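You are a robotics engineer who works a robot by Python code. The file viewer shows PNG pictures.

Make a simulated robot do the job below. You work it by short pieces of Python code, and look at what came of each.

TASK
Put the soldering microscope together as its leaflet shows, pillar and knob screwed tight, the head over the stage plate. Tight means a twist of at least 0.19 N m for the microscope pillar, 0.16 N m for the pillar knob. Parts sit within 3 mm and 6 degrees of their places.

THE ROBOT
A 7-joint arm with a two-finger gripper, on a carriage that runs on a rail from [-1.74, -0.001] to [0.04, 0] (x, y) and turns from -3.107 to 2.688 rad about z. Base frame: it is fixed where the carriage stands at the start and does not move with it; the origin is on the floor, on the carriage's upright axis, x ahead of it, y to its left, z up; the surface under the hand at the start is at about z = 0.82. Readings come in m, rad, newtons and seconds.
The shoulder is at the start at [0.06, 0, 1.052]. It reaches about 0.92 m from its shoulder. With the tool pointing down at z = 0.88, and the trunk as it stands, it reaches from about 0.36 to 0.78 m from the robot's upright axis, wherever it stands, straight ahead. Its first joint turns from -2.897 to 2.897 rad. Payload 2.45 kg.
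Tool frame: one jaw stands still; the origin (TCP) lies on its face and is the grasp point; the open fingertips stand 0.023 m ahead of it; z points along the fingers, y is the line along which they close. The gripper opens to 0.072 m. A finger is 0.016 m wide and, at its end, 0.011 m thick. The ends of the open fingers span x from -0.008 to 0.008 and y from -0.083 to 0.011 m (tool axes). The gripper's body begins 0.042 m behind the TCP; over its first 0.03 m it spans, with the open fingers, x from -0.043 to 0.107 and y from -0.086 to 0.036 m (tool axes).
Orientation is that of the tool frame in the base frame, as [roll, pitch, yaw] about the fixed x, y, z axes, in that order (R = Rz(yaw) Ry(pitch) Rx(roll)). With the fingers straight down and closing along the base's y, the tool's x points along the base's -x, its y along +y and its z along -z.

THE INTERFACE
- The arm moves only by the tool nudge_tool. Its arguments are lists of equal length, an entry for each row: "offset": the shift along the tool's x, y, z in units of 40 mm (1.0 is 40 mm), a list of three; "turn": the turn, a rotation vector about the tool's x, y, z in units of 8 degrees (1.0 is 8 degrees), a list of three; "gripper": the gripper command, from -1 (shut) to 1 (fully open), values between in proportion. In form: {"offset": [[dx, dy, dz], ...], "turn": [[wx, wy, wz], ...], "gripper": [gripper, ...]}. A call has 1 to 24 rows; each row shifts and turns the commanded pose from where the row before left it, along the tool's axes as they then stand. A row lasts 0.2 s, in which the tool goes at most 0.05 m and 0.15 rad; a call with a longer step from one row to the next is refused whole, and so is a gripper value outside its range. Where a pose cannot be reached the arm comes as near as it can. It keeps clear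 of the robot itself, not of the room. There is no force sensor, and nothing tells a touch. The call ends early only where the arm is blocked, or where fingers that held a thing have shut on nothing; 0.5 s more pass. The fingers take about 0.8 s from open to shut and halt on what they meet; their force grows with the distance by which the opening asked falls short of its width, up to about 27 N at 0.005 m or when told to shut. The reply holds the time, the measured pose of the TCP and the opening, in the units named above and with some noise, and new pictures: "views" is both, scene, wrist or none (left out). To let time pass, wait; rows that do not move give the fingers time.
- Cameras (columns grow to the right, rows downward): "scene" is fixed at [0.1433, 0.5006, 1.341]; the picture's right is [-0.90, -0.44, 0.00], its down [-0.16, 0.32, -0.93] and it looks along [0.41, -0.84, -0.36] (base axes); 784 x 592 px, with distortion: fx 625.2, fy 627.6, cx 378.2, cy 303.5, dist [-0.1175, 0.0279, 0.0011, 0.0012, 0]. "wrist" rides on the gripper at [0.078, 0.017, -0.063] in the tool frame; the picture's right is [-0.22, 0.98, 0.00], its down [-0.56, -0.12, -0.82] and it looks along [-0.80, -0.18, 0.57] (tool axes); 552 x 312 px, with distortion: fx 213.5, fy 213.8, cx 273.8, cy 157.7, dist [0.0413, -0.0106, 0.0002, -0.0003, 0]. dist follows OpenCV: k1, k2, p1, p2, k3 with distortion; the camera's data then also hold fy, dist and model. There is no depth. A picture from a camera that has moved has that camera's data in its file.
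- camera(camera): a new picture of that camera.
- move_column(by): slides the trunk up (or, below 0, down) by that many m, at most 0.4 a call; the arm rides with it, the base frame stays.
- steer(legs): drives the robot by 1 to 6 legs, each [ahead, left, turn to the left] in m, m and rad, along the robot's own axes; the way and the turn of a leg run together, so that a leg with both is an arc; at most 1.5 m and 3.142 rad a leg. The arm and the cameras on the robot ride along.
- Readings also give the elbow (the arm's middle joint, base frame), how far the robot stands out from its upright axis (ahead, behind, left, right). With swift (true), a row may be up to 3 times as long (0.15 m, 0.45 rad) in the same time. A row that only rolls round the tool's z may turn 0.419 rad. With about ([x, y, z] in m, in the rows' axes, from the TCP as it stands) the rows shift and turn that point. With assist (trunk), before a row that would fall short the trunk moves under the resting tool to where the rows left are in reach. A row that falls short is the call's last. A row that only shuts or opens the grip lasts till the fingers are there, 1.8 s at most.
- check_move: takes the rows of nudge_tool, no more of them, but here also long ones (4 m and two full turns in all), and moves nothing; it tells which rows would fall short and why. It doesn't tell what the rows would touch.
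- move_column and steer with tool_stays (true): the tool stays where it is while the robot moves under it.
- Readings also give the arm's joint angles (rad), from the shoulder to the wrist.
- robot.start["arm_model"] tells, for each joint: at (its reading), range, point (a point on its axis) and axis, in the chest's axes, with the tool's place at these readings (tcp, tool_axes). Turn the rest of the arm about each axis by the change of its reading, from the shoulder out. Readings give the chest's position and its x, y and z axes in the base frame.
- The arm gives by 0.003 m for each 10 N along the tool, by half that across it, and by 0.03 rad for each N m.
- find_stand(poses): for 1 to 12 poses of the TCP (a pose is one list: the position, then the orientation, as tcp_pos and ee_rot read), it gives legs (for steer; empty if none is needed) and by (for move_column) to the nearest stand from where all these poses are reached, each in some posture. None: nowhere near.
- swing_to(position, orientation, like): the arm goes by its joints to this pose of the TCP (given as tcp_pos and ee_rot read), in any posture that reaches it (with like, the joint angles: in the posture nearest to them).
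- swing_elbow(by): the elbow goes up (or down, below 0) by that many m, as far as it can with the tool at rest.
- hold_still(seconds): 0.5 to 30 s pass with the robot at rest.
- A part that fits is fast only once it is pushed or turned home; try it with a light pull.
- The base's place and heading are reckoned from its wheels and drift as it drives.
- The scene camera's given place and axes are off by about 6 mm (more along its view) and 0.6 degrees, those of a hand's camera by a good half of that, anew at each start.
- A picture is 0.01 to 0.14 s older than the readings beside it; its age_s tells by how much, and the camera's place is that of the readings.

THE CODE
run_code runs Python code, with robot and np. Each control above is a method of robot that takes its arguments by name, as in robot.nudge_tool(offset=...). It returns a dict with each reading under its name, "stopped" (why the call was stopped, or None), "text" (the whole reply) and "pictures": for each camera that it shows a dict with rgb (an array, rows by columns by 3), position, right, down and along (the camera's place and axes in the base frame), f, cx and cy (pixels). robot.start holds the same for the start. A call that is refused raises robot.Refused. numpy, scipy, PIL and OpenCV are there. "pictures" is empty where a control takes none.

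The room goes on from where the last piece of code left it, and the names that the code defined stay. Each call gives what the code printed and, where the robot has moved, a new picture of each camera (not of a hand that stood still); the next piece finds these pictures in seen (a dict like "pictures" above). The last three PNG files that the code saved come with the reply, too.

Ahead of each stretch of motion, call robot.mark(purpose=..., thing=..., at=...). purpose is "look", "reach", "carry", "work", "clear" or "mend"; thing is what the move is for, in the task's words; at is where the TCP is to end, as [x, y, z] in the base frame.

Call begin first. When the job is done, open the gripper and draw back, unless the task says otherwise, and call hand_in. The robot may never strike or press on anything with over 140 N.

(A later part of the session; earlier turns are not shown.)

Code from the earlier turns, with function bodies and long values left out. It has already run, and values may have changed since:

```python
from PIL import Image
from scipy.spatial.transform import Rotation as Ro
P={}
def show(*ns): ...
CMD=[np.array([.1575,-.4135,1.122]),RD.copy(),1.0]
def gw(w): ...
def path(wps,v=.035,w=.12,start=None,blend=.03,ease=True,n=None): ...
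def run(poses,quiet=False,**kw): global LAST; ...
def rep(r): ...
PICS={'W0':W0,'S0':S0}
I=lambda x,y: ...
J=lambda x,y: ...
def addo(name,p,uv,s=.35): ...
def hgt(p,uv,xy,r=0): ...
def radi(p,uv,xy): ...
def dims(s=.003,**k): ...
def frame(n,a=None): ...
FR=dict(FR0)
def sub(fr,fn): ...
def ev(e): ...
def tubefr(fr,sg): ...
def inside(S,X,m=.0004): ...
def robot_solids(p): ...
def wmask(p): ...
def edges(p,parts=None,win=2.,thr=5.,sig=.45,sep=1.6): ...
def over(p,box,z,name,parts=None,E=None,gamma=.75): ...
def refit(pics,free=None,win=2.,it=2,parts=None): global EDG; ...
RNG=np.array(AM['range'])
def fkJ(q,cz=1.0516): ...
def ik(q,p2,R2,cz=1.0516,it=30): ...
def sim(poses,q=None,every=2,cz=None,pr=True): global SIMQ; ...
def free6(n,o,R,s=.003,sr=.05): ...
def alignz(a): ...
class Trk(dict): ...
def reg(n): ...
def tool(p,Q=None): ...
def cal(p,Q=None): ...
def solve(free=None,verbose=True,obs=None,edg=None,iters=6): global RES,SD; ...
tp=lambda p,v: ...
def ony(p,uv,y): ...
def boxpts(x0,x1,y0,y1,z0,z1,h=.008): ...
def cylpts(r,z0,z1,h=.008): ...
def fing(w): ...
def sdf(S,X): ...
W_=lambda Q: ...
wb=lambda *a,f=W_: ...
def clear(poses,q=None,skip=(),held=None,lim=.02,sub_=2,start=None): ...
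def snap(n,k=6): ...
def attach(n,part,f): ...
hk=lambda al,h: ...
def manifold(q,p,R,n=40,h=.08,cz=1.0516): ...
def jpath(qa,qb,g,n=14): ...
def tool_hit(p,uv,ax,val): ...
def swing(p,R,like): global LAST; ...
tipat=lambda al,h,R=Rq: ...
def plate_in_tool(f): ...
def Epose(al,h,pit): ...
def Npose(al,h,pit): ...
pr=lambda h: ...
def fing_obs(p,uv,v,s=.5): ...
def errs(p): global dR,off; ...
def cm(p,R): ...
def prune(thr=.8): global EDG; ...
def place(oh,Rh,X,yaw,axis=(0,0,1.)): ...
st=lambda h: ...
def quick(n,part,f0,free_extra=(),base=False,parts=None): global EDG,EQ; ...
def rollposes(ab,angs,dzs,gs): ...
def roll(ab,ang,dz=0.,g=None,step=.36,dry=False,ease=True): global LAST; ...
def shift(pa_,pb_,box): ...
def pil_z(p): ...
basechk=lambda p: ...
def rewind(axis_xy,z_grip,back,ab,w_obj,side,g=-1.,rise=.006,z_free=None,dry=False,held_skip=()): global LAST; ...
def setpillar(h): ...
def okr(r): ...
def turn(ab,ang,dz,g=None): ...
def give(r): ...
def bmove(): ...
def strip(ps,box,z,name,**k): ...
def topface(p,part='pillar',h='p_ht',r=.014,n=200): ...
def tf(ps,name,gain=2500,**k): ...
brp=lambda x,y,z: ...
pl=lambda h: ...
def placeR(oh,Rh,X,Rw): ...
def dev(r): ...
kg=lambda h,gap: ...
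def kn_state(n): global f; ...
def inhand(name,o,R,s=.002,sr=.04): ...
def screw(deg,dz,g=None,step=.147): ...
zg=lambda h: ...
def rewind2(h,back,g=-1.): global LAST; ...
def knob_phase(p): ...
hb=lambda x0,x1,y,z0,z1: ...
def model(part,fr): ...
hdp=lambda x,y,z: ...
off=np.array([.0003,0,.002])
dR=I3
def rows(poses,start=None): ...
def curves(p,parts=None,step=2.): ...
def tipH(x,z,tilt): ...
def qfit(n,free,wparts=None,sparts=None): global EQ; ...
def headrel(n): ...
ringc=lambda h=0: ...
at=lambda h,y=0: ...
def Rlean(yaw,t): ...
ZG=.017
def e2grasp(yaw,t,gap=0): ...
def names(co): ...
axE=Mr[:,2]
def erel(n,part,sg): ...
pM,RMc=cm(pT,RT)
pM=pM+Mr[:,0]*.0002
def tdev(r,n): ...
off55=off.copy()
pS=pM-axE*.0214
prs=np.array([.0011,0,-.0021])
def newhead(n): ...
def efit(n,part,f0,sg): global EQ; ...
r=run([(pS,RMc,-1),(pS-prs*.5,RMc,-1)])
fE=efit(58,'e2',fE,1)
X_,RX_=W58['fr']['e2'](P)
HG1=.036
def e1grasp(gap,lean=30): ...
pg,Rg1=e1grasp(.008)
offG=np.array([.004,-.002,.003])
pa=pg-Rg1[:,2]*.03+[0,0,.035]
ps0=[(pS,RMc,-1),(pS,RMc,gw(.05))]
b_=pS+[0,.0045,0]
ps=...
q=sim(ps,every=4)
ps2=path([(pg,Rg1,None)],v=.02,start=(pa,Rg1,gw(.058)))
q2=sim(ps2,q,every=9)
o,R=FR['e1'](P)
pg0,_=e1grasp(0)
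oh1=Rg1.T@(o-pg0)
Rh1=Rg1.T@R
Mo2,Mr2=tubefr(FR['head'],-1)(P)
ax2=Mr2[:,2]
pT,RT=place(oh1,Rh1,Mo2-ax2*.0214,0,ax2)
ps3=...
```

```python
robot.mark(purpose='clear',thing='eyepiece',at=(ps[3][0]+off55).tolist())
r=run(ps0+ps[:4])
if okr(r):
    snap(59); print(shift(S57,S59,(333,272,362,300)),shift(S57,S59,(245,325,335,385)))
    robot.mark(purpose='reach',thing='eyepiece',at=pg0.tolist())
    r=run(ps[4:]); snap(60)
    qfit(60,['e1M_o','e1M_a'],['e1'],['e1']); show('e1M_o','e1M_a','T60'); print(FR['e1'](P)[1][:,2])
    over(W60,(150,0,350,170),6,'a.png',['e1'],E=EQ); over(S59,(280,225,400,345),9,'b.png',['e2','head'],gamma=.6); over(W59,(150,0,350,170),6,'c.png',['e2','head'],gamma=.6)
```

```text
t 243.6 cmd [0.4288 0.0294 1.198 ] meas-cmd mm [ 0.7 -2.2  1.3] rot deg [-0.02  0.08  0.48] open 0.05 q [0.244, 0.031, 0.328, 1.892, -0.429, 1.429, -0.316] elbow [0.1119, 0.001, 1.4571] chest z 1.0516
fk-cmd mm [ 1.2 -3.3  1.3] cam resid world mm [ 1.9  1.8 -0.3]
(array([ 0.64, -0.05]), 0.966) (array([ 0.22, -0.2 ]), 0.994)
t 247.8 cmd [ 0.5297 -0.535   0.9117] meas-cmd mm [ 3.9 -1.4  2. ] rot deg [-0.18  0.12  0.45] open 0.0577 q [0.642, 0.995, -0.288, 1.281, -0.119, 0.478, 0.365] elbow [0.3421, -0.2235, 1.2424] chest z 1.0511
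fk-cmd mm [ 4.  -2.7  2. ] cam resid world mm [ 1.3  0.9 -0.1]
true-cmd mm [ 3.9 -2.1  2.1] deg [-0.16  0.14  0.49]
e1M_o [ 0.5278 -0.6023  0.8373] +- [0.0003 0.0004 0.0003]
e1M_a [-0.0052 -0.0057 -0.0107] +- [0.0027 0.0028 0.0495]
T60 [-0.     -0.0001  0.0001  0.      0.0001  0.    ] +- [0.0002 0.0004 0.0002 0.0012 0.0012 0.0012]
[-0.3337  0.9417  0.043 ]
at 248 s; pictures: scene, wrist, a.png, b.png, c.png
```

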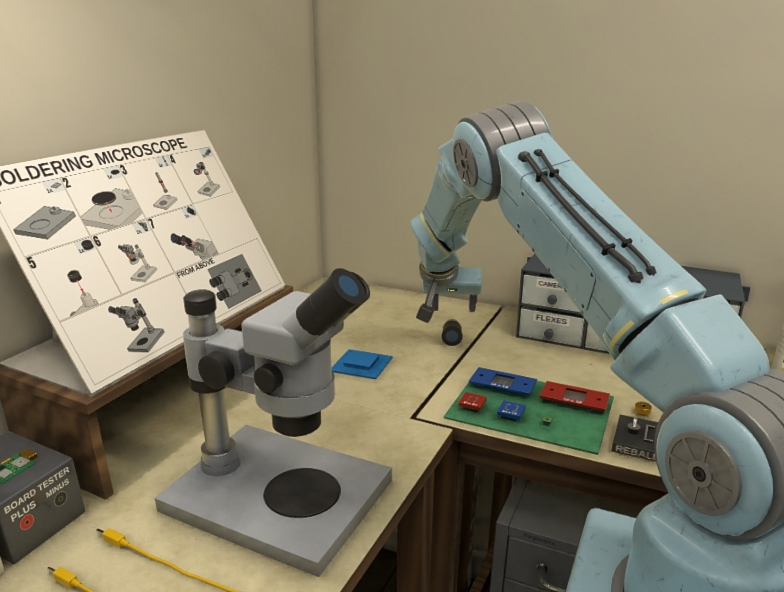

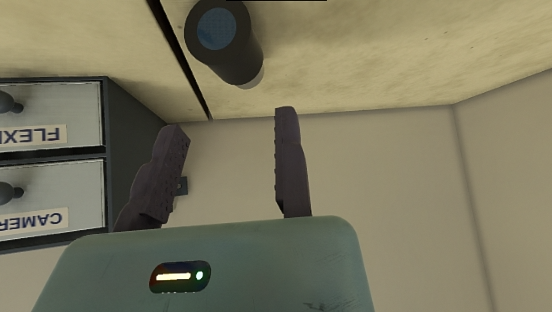

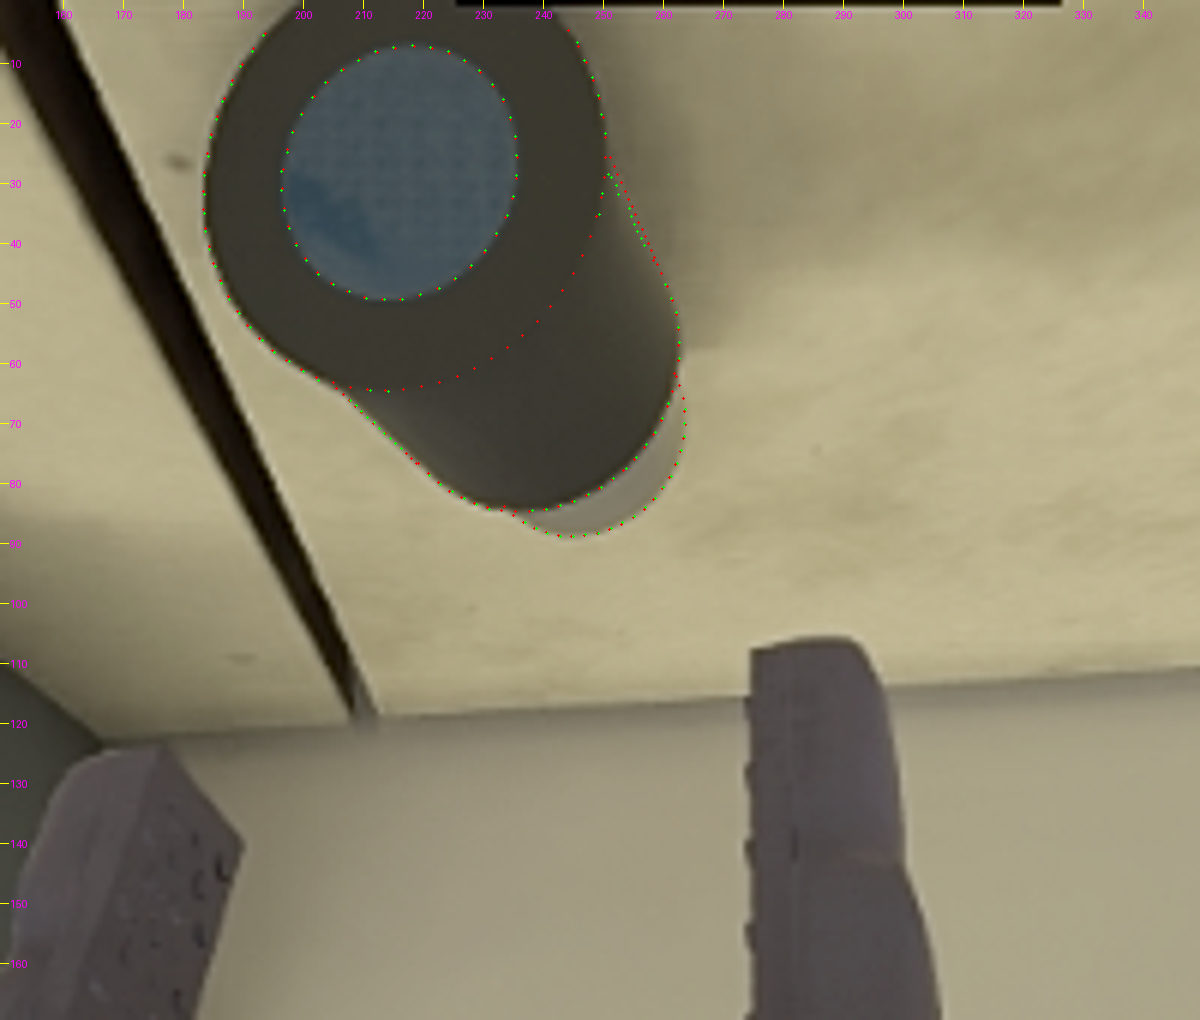

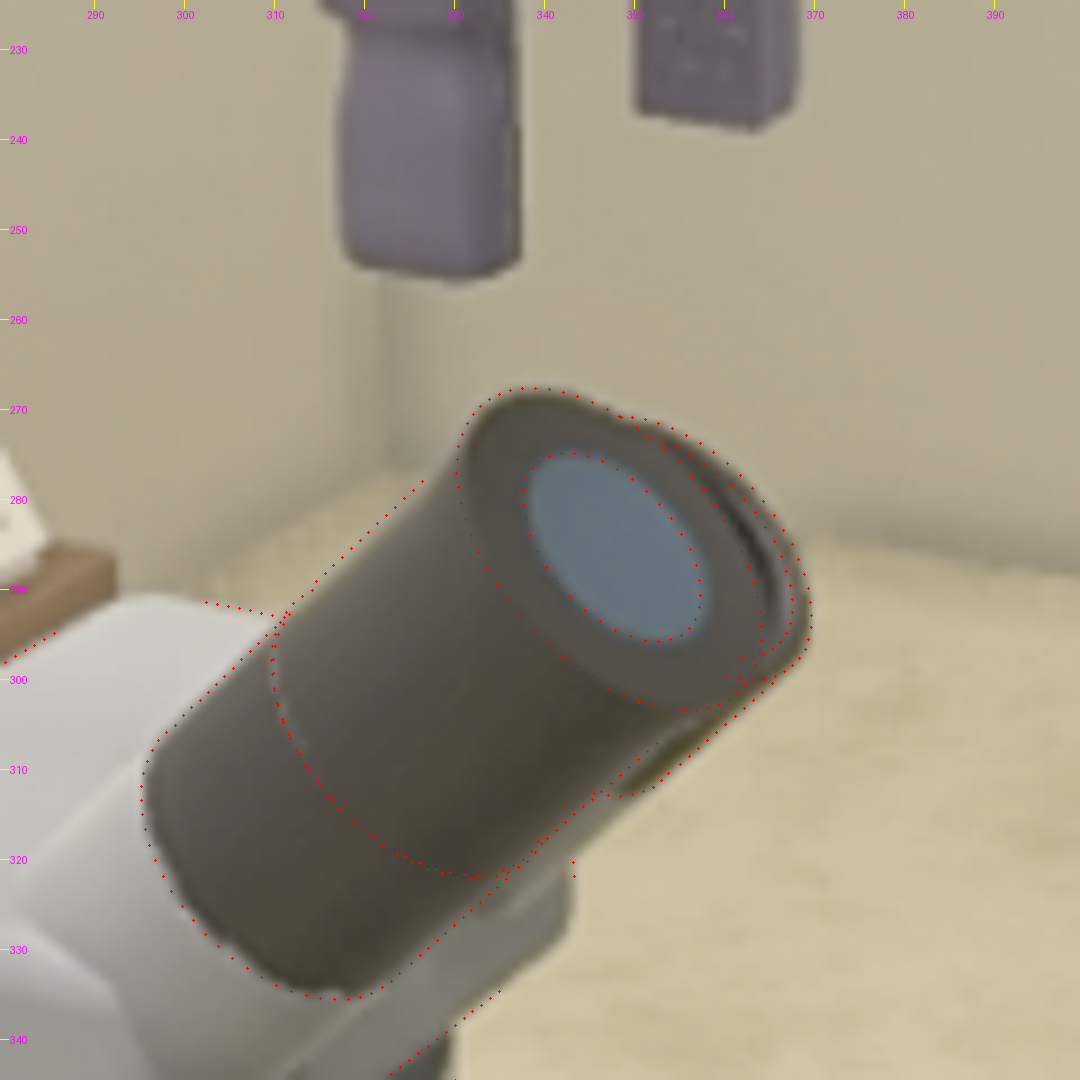

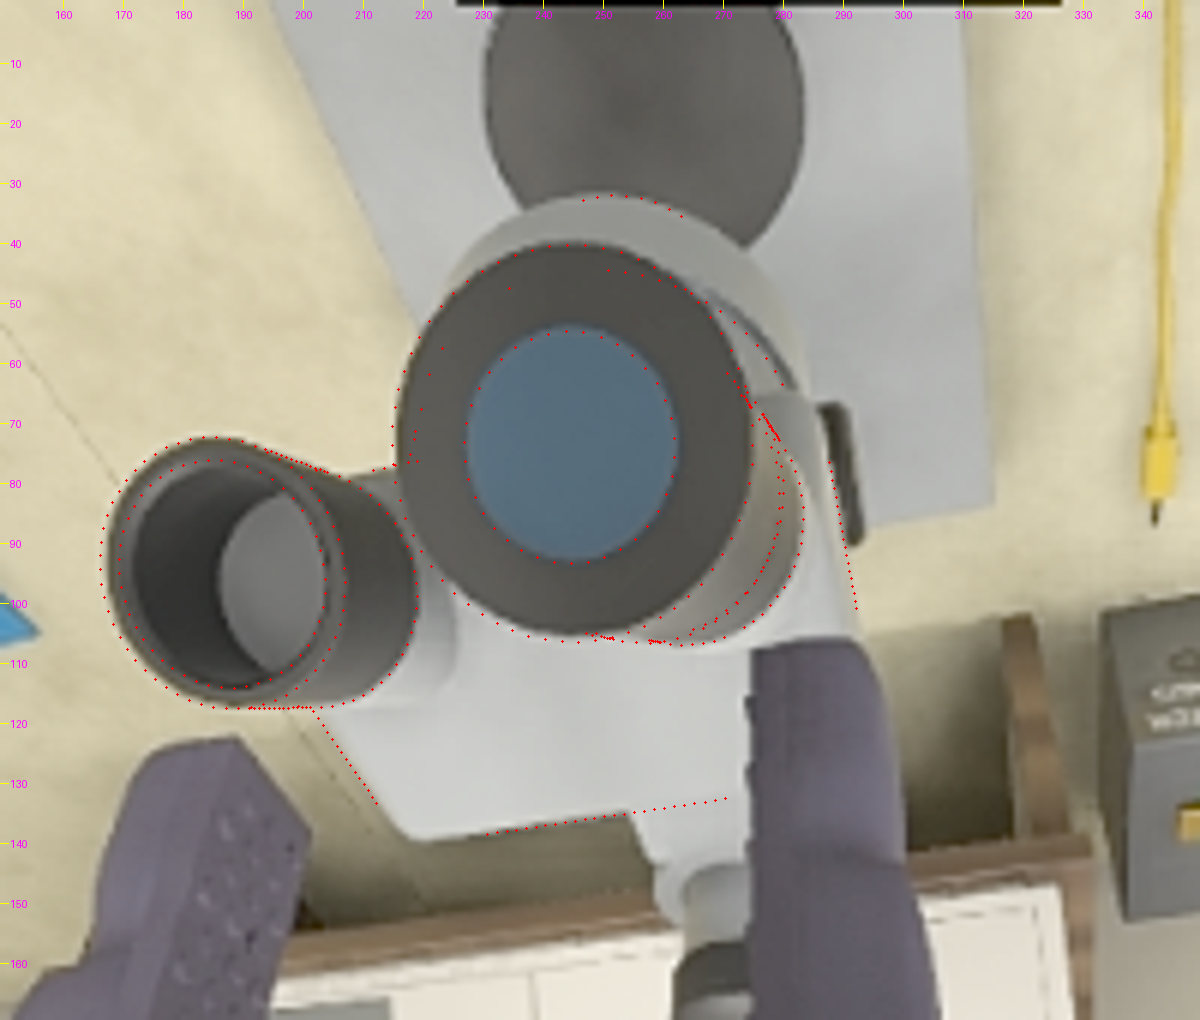

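```python
errs(W60); pg,Rg1=e1grasp(.0025); pc_,Rc_=cm(pg,Rg1)
ps=path([(pc_,Rc_,gw(.052))],v=.02); clear([(p+off,dR@R,g) for p,R,g in ps],start=(CMD[0]+off,dR@CMD[1],CMD[2]),lim=.03)
r=run(ps); dev(r); snap(61); qfit(61,[],['e1']); t,R=tool(W61); o,R1=FR['e1'](P); gp=R.T@(o+R1[:,2]*HG1-t); print('grasp pt in tool mm',(gp*1000).round(1),'axis',R.T@R1[:,2])
if okr(r) and abs(gp[0])<.002 and abs(gp[2]-ZG)<.002 and -.024<gp[1]<-.0195:
    p1=CMD[0]+CMD[1][:,1]*(gp[1]+.0196)
    r=run([(p1,CMD[1],gw(.044)),(p1,CMD[1],-1)])
    fE1_0=FR['e1']; FR['e1']=None; snap(62); t,R=tool(W62)
    fE1=quick(62,'e1',lambda Q,a=R.T@(o-t),b=R.T@R1:(a,b),parts=['e1']); over(W62,(140,70,340,230),6,'a.png',['e1'],E=EQ)
else: over(W61,(140,70,340,230),6,'a.png',['e1'],E=EQ)
```

```text
true-cmd mm [ 3.9 -2.1  2.1] deg [-0.16  0.14  0.49]
clear: fing-e1 3mm@4, fing-table 9mm@4, cam-table 26mm@4
t 249.4 cmd [ 0.5296 -0.551   0.8515] meas-cmd mm [ 5.1 -2.3  3.4] rot deg [-0.15  0.22  0.36] open 0.0514 q [0.672, 1.119, -0.276, 1.206, -0.094, 0.417, 0.382] elbow [0.3503, -0.2439, 1.1955] chest z 1.0511
  dev mm [ 1.3 -0.5  0.9] deg [-0.09  0.07 -0.14]
fk-cmd mm [ 5.3 -2.9  2.6] cam resid world mm [ 0.5  1.7 -0.7]
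true-cmd mm [ 4.9 -2.3  2. ] deg [-0.25  0.19  0.33]
grasp pt in tool mm [  0.3 -22.6  16.8] axis [ 0.8431 -0.0027 -0.5377]
t 250.2 cmd [ 0.5267 -0.552   0.8515] meas-cmd mm [ 4.5 -1.4  2.8] rot deg [-0.   -0.21  0.4 ] open 0.038 q [0.682, 1.112, -0.264, 1.22, -0.089, 0.403, 0.377] elbow [0.3475, -0.2479, 1.2002] chest z 1.0511
fk-cmd mm [ 5.2 -1.8  2.4] cam resid world mm [-0.8 -1.  -1.2]
true-cmd mm [ 4.2 -1.8  2.5] deg [-0.05 -0.23  0.41]
e1 in hand [-30.5 -19.1  36.3] [ 0.842  0.006 -0.539] world [ 0.5278 -0.6021  0.8376] [-0.327  0.944  0.046]
at 250 s; pictures: scene, wrist, a.png
```

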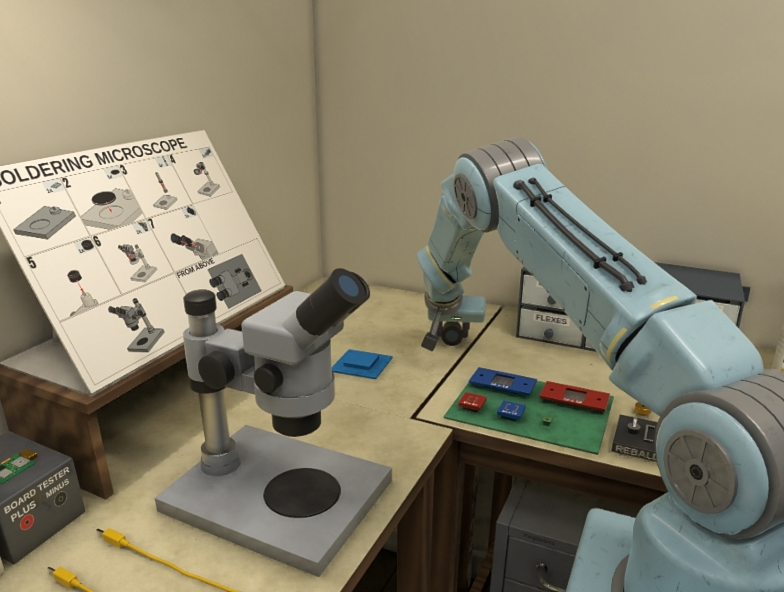

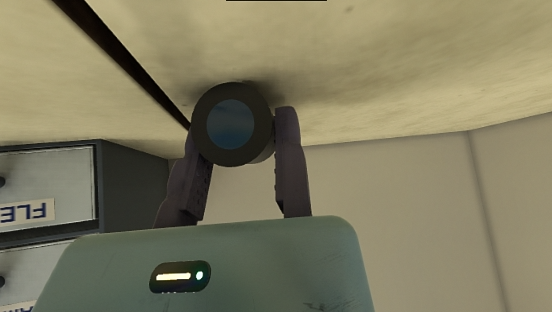

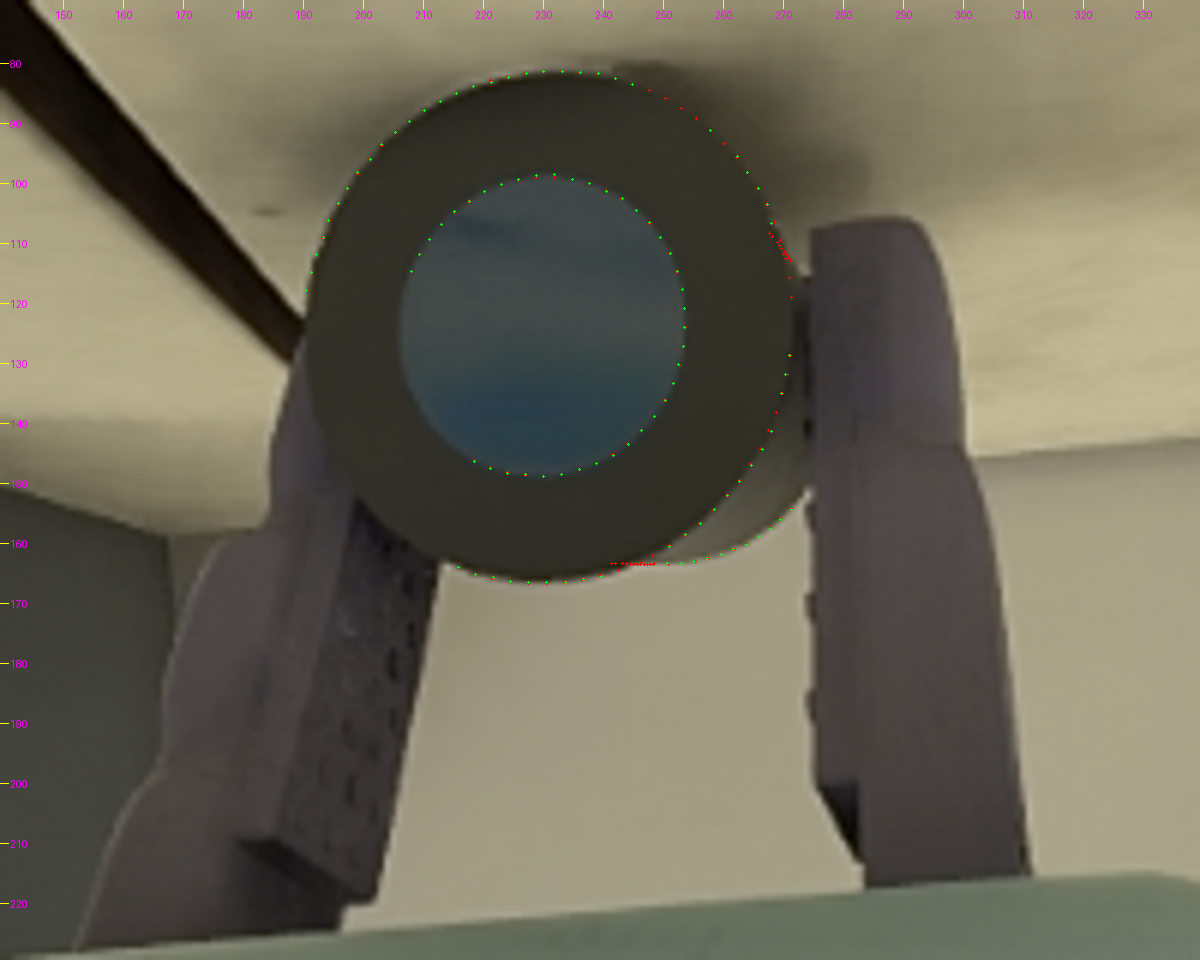

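```python
newhead(59)
for k in ('S60','S61','S62'): PICS[k]['fr']['head']=FR['head']
for win in (3,2,1.5):
    EHd=edges(W59,['head','e2','knob','base','plate'],win)+edges(S59,['head','e2'],min(win,2))+edges(S60,['head','e2'],min(win,2))
    solve(['hd59_o','hd59_a','e2F_o','e2F_a','T59'],False,obs=[],edg=EHd)
o,R=FR['head'](P); print(o,np.degrees(Ro.from_matrix(R).as_rotvec()).round(2)); erel(59,'e2',1); show('T59')
Mo,Mr=tubefr(FR['head'],-1)(P); axE=Mr[:,2]; print(Mo,axE)
ohE,RhE=fE1(P); heldE=ohE+np.r_[cylpts(.015,0,.0214),cylpts(.0204,.0214,.0571)]@RhE.T
pT,RT=place(ohE,RhE,Mo+axE*.016,Rlean(0,12),axE); offT=np.array([.0005,-.0028,.0023]); pTc,RTc=pT-offT,dR.T@RT
ps=path([(CMD[0]+[0,0,.08],None,None),(pTc+axE*.025+[0,-.12,-.008],Rlean(-12,6),None),(pTc+axE*.018,RTc,None),(pTc,RTc,None)],v=.04,blend=.05)
q=sim(ps,every=4); clear([(p+offT,dR@R,g) for p,R,g in ps[2:]],held=heldE,start=ps[1],lim=.03); print(len(ps),pT)
```

```text
[ 0.5164 -0.0257  0.9417] [-0.17 -0.63  0.15]
tip in tube frame mm [ -0.38  -0.32 -21.5 ] axis deg [0.01 0.11]
T59 [-0.0004 -0.0007  0.0006  0.0001 -0.0009  0.001 ] +- [0.0001 0.0002 0.0001 0.0006 0.0006 0.0008]
[ 0.4487 -0.0573  1.1145] [-0.7119  0.0003  0.7023]
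0 [ 0.68  1.07 -0.27  1.25 -0.1   0.42  0.37] step 0.04 elbow [ 0.35 -0.24  1.21]  
4 [ 0.67  0.76 -0.18  1.51 -0.2   0.59  0.14] step 0.10 elbow [ 0.3  -0.2   1.32]  
8 [ 0.64  0.45 -0.06  1.77 -0.31  0.85 -0.16] step 0.08 elbow [ 0.23 -0.13  1.4 ]  
12 [ 0.58  0.2   0.06  1.88 -0.41  1.26 -0.47] step 0.11 elbow [ 0.16 -0.06  1.44]  
16 [ 0.41  0.08  0.22  1.92 -0.51  1.58 -0.58] step 0.06 elbow [ 0.13 -0.02  1.45]  
18 [ 0.34  0.12  0.28  1.9  -0.52  1.59 -0.52] step 0.04 elbow [ 0.14 -0.02  1.45]  
max step 0.12, margin 0.65
clear: fing-e2 15mm@16, held-head 16mm@16, held-e2 23mm@16
19 [ 0.415  -0.0385  1.1677]
at 250 s; pictures: none, as the robot has not moved
```

```python
robot.mark(purpose='carry',thing='eyepiece',at=(pT-axE*(.016+.0214)).tolist())
r=run(ps); snap(63)
fE1=quick(63,'e1',fE1,parts=['e1','e2','head','knob','base','plate']); erel(63,'e1',-1); show('e1H63_o','e1H63_a','T63')
over(W63,(150,40,400,210),5,'a.png',['e1','e2','head'],E=EQ); over(S63,(300,210,420,330),9,'b.png',['e1','e2','head'],E=EQ,gamma=.6)
```

```text
t 254.5 cmd [ 0.4145 -0.0357  1.1654] meas-cmd mm [ 0.7 -2.1  1.3] rot deg [0.09 0.1  0.25] open 0.038 q [0.335, 0.122, 0.258, 1.897, -0.517, 1.6, -0.539] elbow [0.1447, -0.0215, 1.4503] chest z 1.0511
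fk-cmd mm [ 0.3 -3.5  2. ] cam resid world mm [1.6 1.8 0.2]
true-cmd mm [ 0.1 -3.5  2.1] deg [0.15 0.07 0.35]
e1 in hand [-30.5 -19.2  36.1] [ 0.844  0.008 -0.536] world [ 0.4369 -0.058   1.1256] [-0.71   0.001  0.704]
tip in tube frame mm [-0.43 -0.61 16.23] axis deg [0.12 0.03]
e1H63_o [-0.0305 -0.0192  0.0361] +- [0.0001 0.0002 0.0002]
e1H63_a [-0.0038  0.0008  0.    ] +- [0.0033 0.0037 0.04  ]
T63 [-0.0004 -0.0007  0.0005  0.0006  0.0001  0.002 ] +- [0.0001 0.0001 0.0001 0.0005 0.0003 0.0007]
at 255 s; pictures: scene, wrist, a.png, b.png
```

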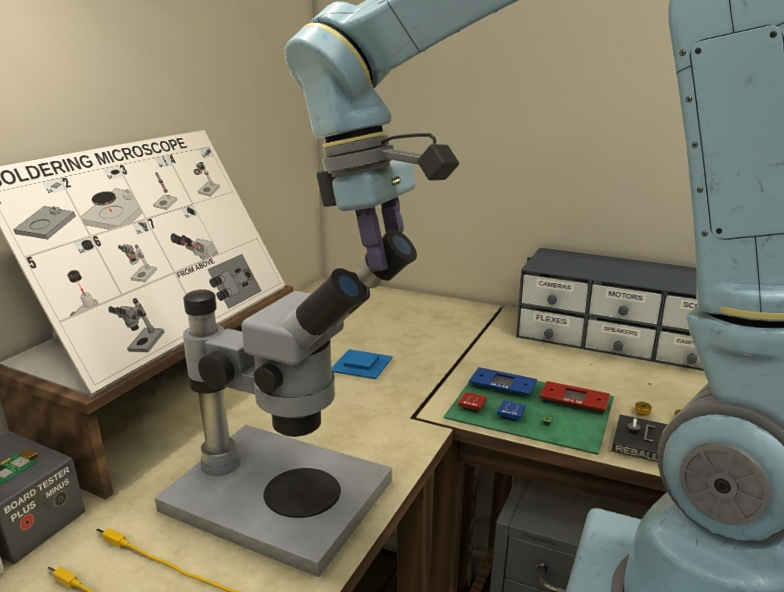

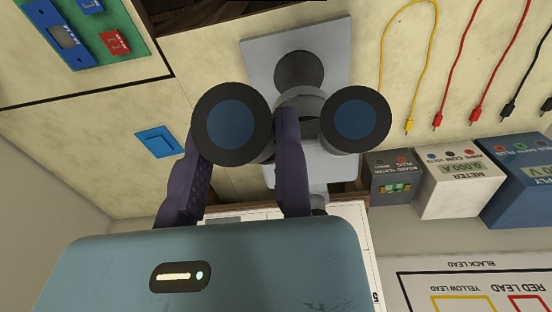

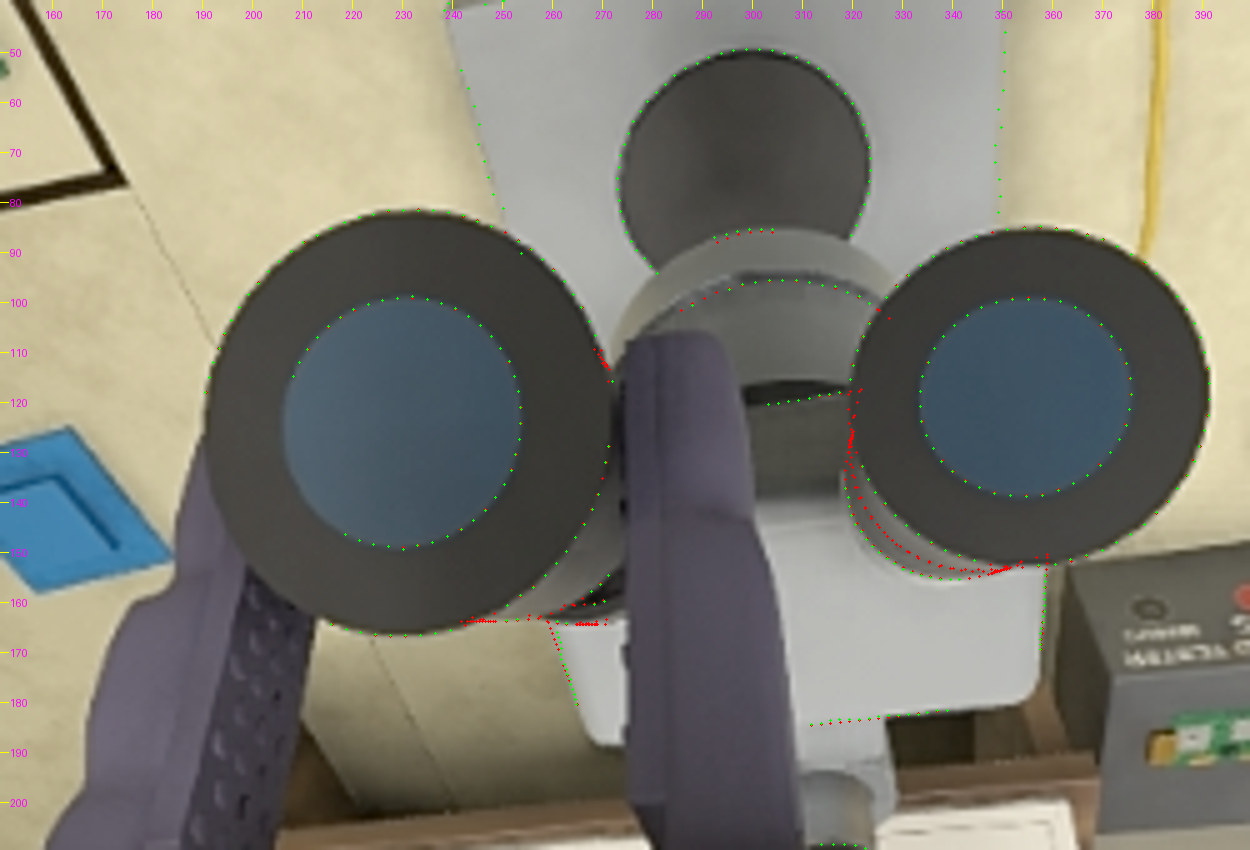

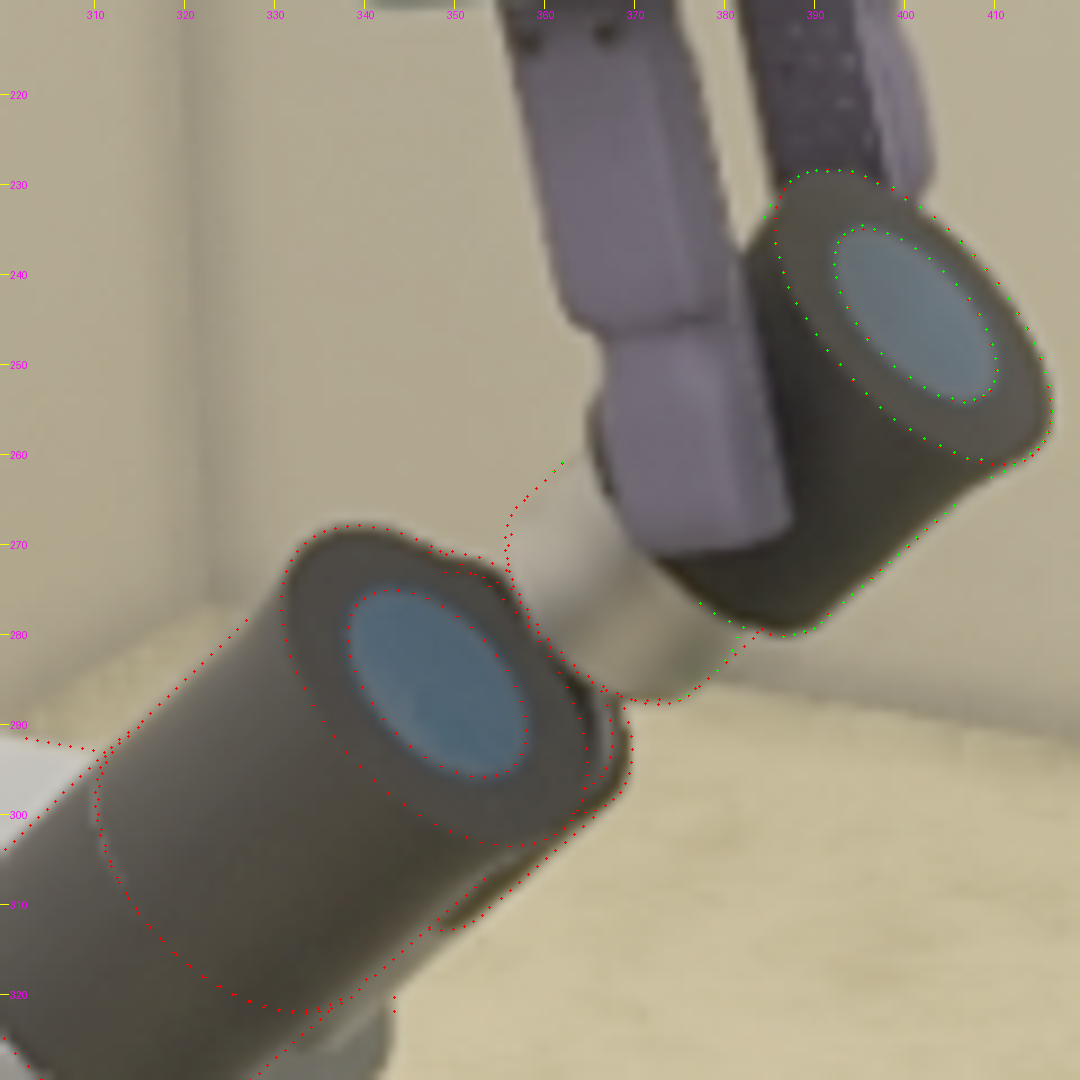

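```python
ohE,RhE=fE1(P); t,R=tool(W63)
pT,RT=place(ohE,RhE,Mo,R,axE); pM,RMc=cm(pT,RT); pM=pM+[0,-.0002,-.0004]; off63=off.copy()
r=run([(pM-axE*d_,RMc,-1) for d_ in (-.012,-.006,-.002,.001,.005)]); e=tdev(r,63)
if okr(r) and e[2]<1.8:
    r=run([(pM-axE*d_,RMc,-1) for d_ in (.009,.014,.018)]); e=tdev(r,63)
snap(64)
fE1=quick(64,'e1',fE1,parts=['e1','e2','head','knob','base','plate']); erel(64,'e1',-1); show('T64')
print(shift(S63,S64,(245,325,335,385)),shift(S63,S64,(255,395,335,440)))
over(S64,(300,210,420,330),9,'b.png',['e1','e2','head'],E=EQ,gamma=.6)
```

```text
t 255.8 cmd [ 0.4298 -0.0353  1.1503] meas-cmd mm [ 0.9 -2.8  1.7] rot deg [0.19 0.33 0.09] open 0.038 q [0.323, 0.175, 0.26, 1.88, -0.513, 1.562, -0.504] elbow [0.163, -0.0247, 1.4427] chest z 1.0511
  dev (tube frame) mm [ 0.34 -0.35 -0.35] deg [ 0.02  0.29 -0.22]
t 256.8 cmd [ 0.4391 -0.0353  1.1412] meas-cmd mm [ 0.1 -3.9  3.3] rot deg [0.08 0.33 0.11] open 0.038 q [0.318, 0.202, 0.26, 1.869, -0.51, 1.539, -0.487] elbow [0.1741, -0.0254, 1.4426] chest z 1.0511
  dev (tube frame) mm [ 1.01 -1.14  1.13] deg [-0.04  0.21 -0.22]
fk-cmd mm [ 0.7 -4.   3. ] cam resid world mm [ 0.9  0.8 -0.6]
true-cmd mm [ 0.3 -3.4  3.2] deg [0.09 0.28 0.18]
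e1 in hand [-30.3 -18.9  36. ] [ 0.843  0.004 -0.539] world [ 0.4613 -0.0573  1.1026] [-0.707 -0.001  0.707]
tip in tube frame mm [  0.34   0.06 -17.29] axis deg [ 0.36 -0.05]
T64 [-0.0001  0.0006 -0.     -0.0003 -0.      0.0009] +- [0.     0.     0.0001 0.0004 0.0003 0.0007]
(array([ 0.09, -0.21]), 0.998) (array([ 0.05, -0.18]), 0.999)
at 257 s; pictures: scene, wrist, b.png
```

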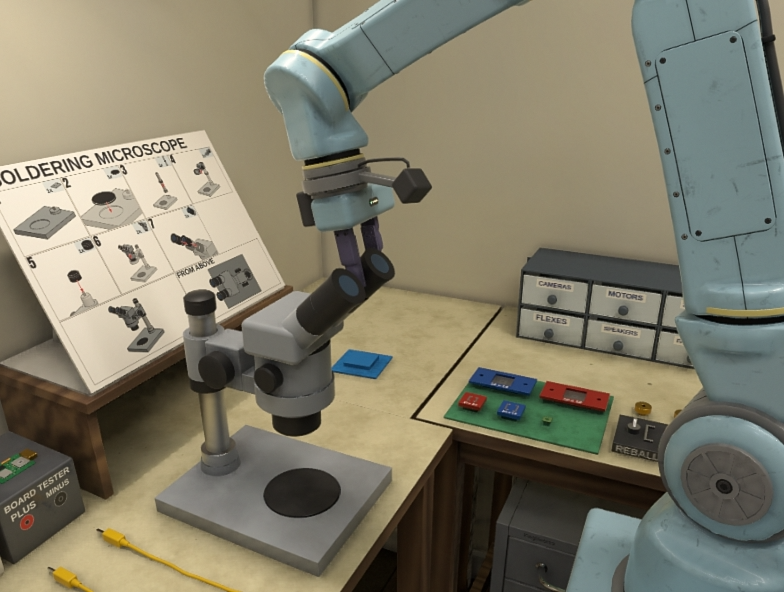

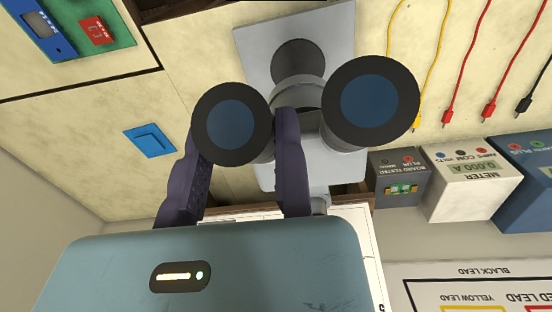

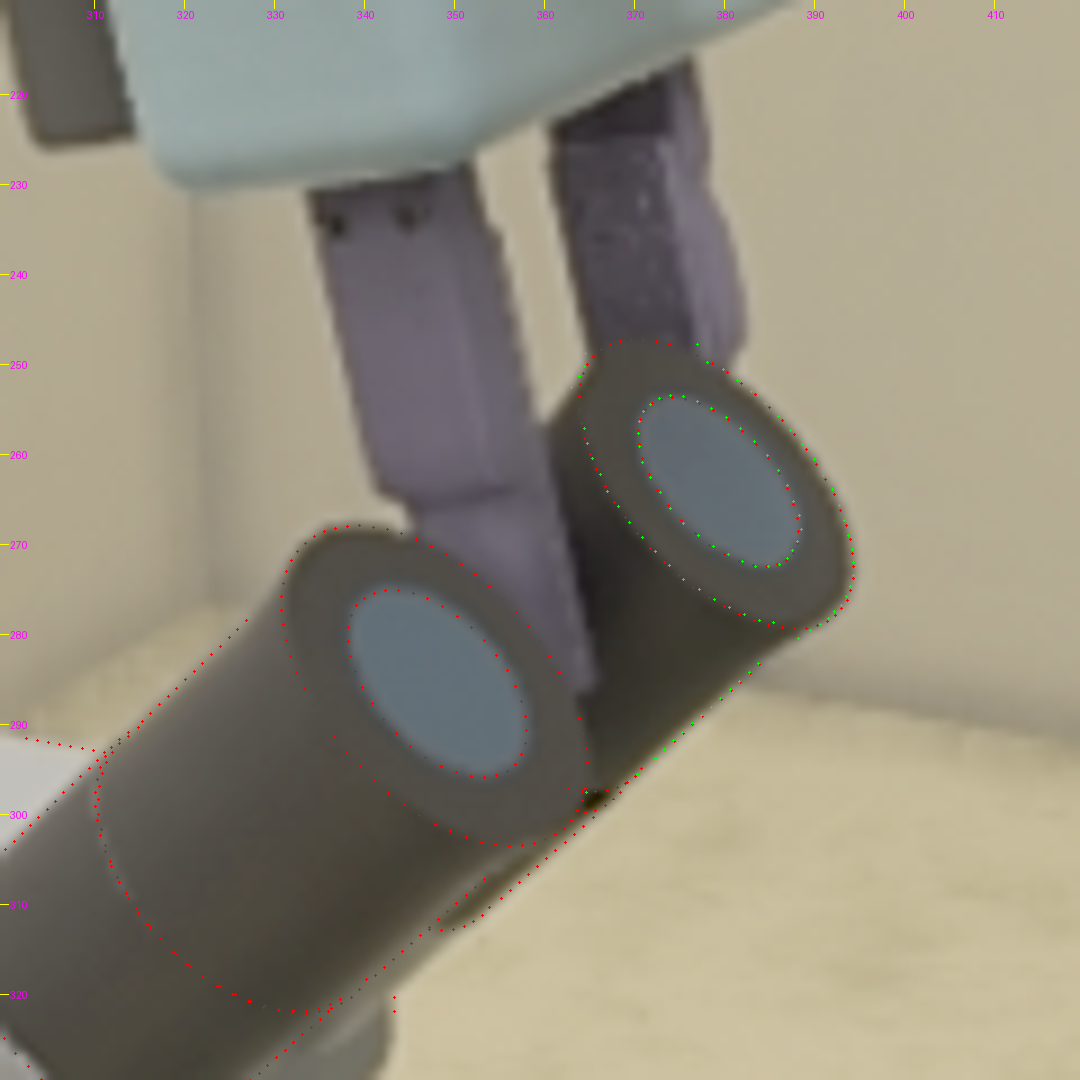

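```python
pS=CMD[0]-axE*.0042; off64=off.copy()
robot.mark(purpose='work',thing='eyepiece',at=(pS+off64).tolist())
prs=np.array([.0009,0,-.0019])
r=run([(pS+axE*.002,RMc,-1),(pS,RMc,-1),(pS+prs*.55,RMc,-1),(pS+prs*1.1,RMc,-1)]); e=tdev(r,64)
def efit(n,part,f0,sg,oth='e2'):
    global EQ
    newhead(n); o,R=f0(P); nm='%sH%s'%(part,n); f=inhand(nm,o,R,.001,.015); attach(n,part,f); s,w=PICS['S%s'%n],PICS['W%s'%n]
    for win in (3,2,1.5):
        EQ=edges(w,[part,oth,'head','knob','base','plate'],win)+edges(s,[part,'head'],min(win,2)); solve(['T%s'%n,nm+'_o',nm+'_a','hd%s_o'%n,'hd%s_a'%n],False,obs=[],edg=EQ)
    errs(w); o,R=f(P); print(part,'in hand',(o*1000).round(1),R[:,2].round(3)); erel(n,part,sg)
    o,R=FR['head'](P); print('head',o,np.degrees(Ro.from_matrix(R).as_rotvec()).round(2)); return f
snap(65); fE1=efit(65,'e1',fE1,-1); X_,RX_=W65['fr']['e1'](P)
if okr(r) and (X_-Mo)@axE<-.0207:
    r=run([(pS,RMc,-1),(pS-prs*.6,RMc,-1)]); snap(66); fE1=efit(66,'e1',fE1,-1)
    print(shift(S65,S66,(364,252,390,280)))
print(shift(S63,S65,(245,325,335,385)),shift(S63,S65,(333,272,360,300)))
```

```text
t 257.7 cmd [ 0.443  -0.0353  1.1362] meas-cmd mm [-1.1 -3.   5.8] rot deg [0.02 0.1  0.35] open 0.038 q [0.312, 0.213, 0.26, 1.866, -0.51, 1.527, -0.476] elbow [0.1773, -0.0288, 1.4406] chest z 1.0518
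  dev (tube frame) mm [0.78 1.4  2.48] deg [-0.08 -0.16  0.12]
fk-cmd mm [-0.5 -2.   5.1] cam resid world mm [ 0.5 -0.2 -0.8]
true-cmd mm [-0.8 -3.3  5.4] deg [-0.07  0.09  0.18]
e1 in hand [-30.4 -19.   36. ] [ 0.843  0.005 -0.538]
tip in tube frame mm [  0.27   0.11 -21.38] axis deg [0.12 0.23]
head [ 0.5165 -0.0258  0.9419] [-0.25 -0.65  0.43]
t 258.4 cmd [ 0.4415 -0.0353  1.1394] meas-cmd mm [ 0.3 -2.8  2.8] rot deg [0.08 0.28 0.57] open 0.038 q [0.314, 0.211, 0.26, 1.868, -0.51, 1.531, -0.487] elbow [0.1759, -0.0262, 1.4406] chest z 1.0516
fk-cmd mm [-0.7 -2.7  2. ] cam resid world mm [2.7 0.4 0.5]
true-cmd mm [ 0.6 -3.4  2.1] deg [0.09 0.2  0.66]
e1 in hand [-30.6 -19.1  35.9] [ 0.846  0.007 -0.533]
tip in tube frame mm [  0.22   0.1  -21.4 ] axis deg [-0.09 -0.13]
head [ 0.5166 -0.0258  0.9418] [-0.28 -0.62  0.44]
(array([-0.25, -0.01]), 0.998)
(array([ 0.  , -0.16]), 0.998) (array([-0.06, -0.45]), 0.557)
at 258 s; pictures: scene, wrist
```

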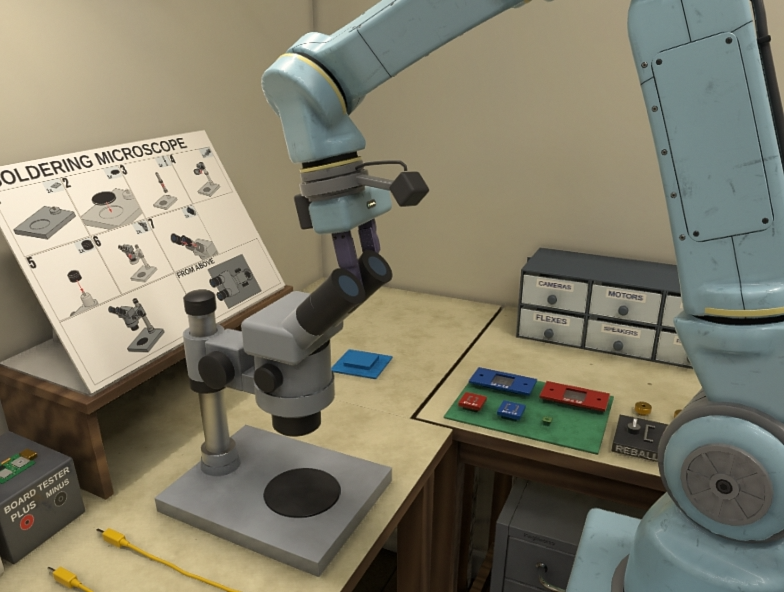

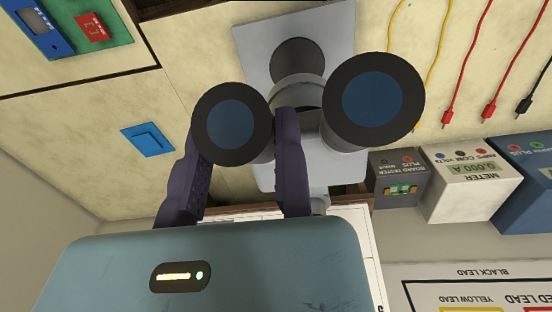

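```python
X_,RX_=W66['fr']['e1'](P); FR['e1']=free6('e1F',X_,RX_,.001,.02)
up=-RMc[:,2]; b_=pS+[0,.0045,0]
ps0=[(pS,RMc,-1),(pS,RMc,gw(.052))]
ps=[(pS+[0,.003,0]+up*.001,RMc,gw(.055)),(b_+up*.008,RMc,gw(.06))]
pEnd=np.array([.41,b_[1],1.285])
ps+=path([(b_+up*.06,None,1),(pEnd,None,1)],v=.035,start=ps[-1],blend=.03)
sim(ps,pr=False); clear([(p+off64,dR@R,g) for p,R,g in ps[2:]],start=(ps[1][0]+off64,dR@RMc,gw(.06)),lim=.03)
assert min((SIMQ-RNG[:,0]).min(),(RNG[:,1]-SIMQ).min())>.2
robot.mark(purpose='clear',thing='eyepiece',at=pEnd.tolist())
r=run(ps0+ps); snap(67)
Image.fromarray(S67['rgb'].astype(np.uint8)).resize((1568,1184),Image.LANCZOS).save('a.png')
```

```text
max step 0.12, margin 0.69
clear: fing-e1 5mm@0, fing-e2 11mm@0, fing-head 15mm@0
t 261.2 cmd [ 0.41   -0.0308  1.285 ] meas-cmd mm [-0.6 -3.4  3.7] rot deg [0.08 0.05 0.57] open 0.0703 q [0.321, 0.065, 0.248, 1.588, -0.745, 2.101, -0.798] elbow [0.1221, -0.011, 1.4551] chest z 1.0517
fk-cmd mm [-0.5 -3.3  3.9] cam resid world mm [ 2.6  1.2 -1.7]
at 261 s; pictures: scene, wrist, a.png
```

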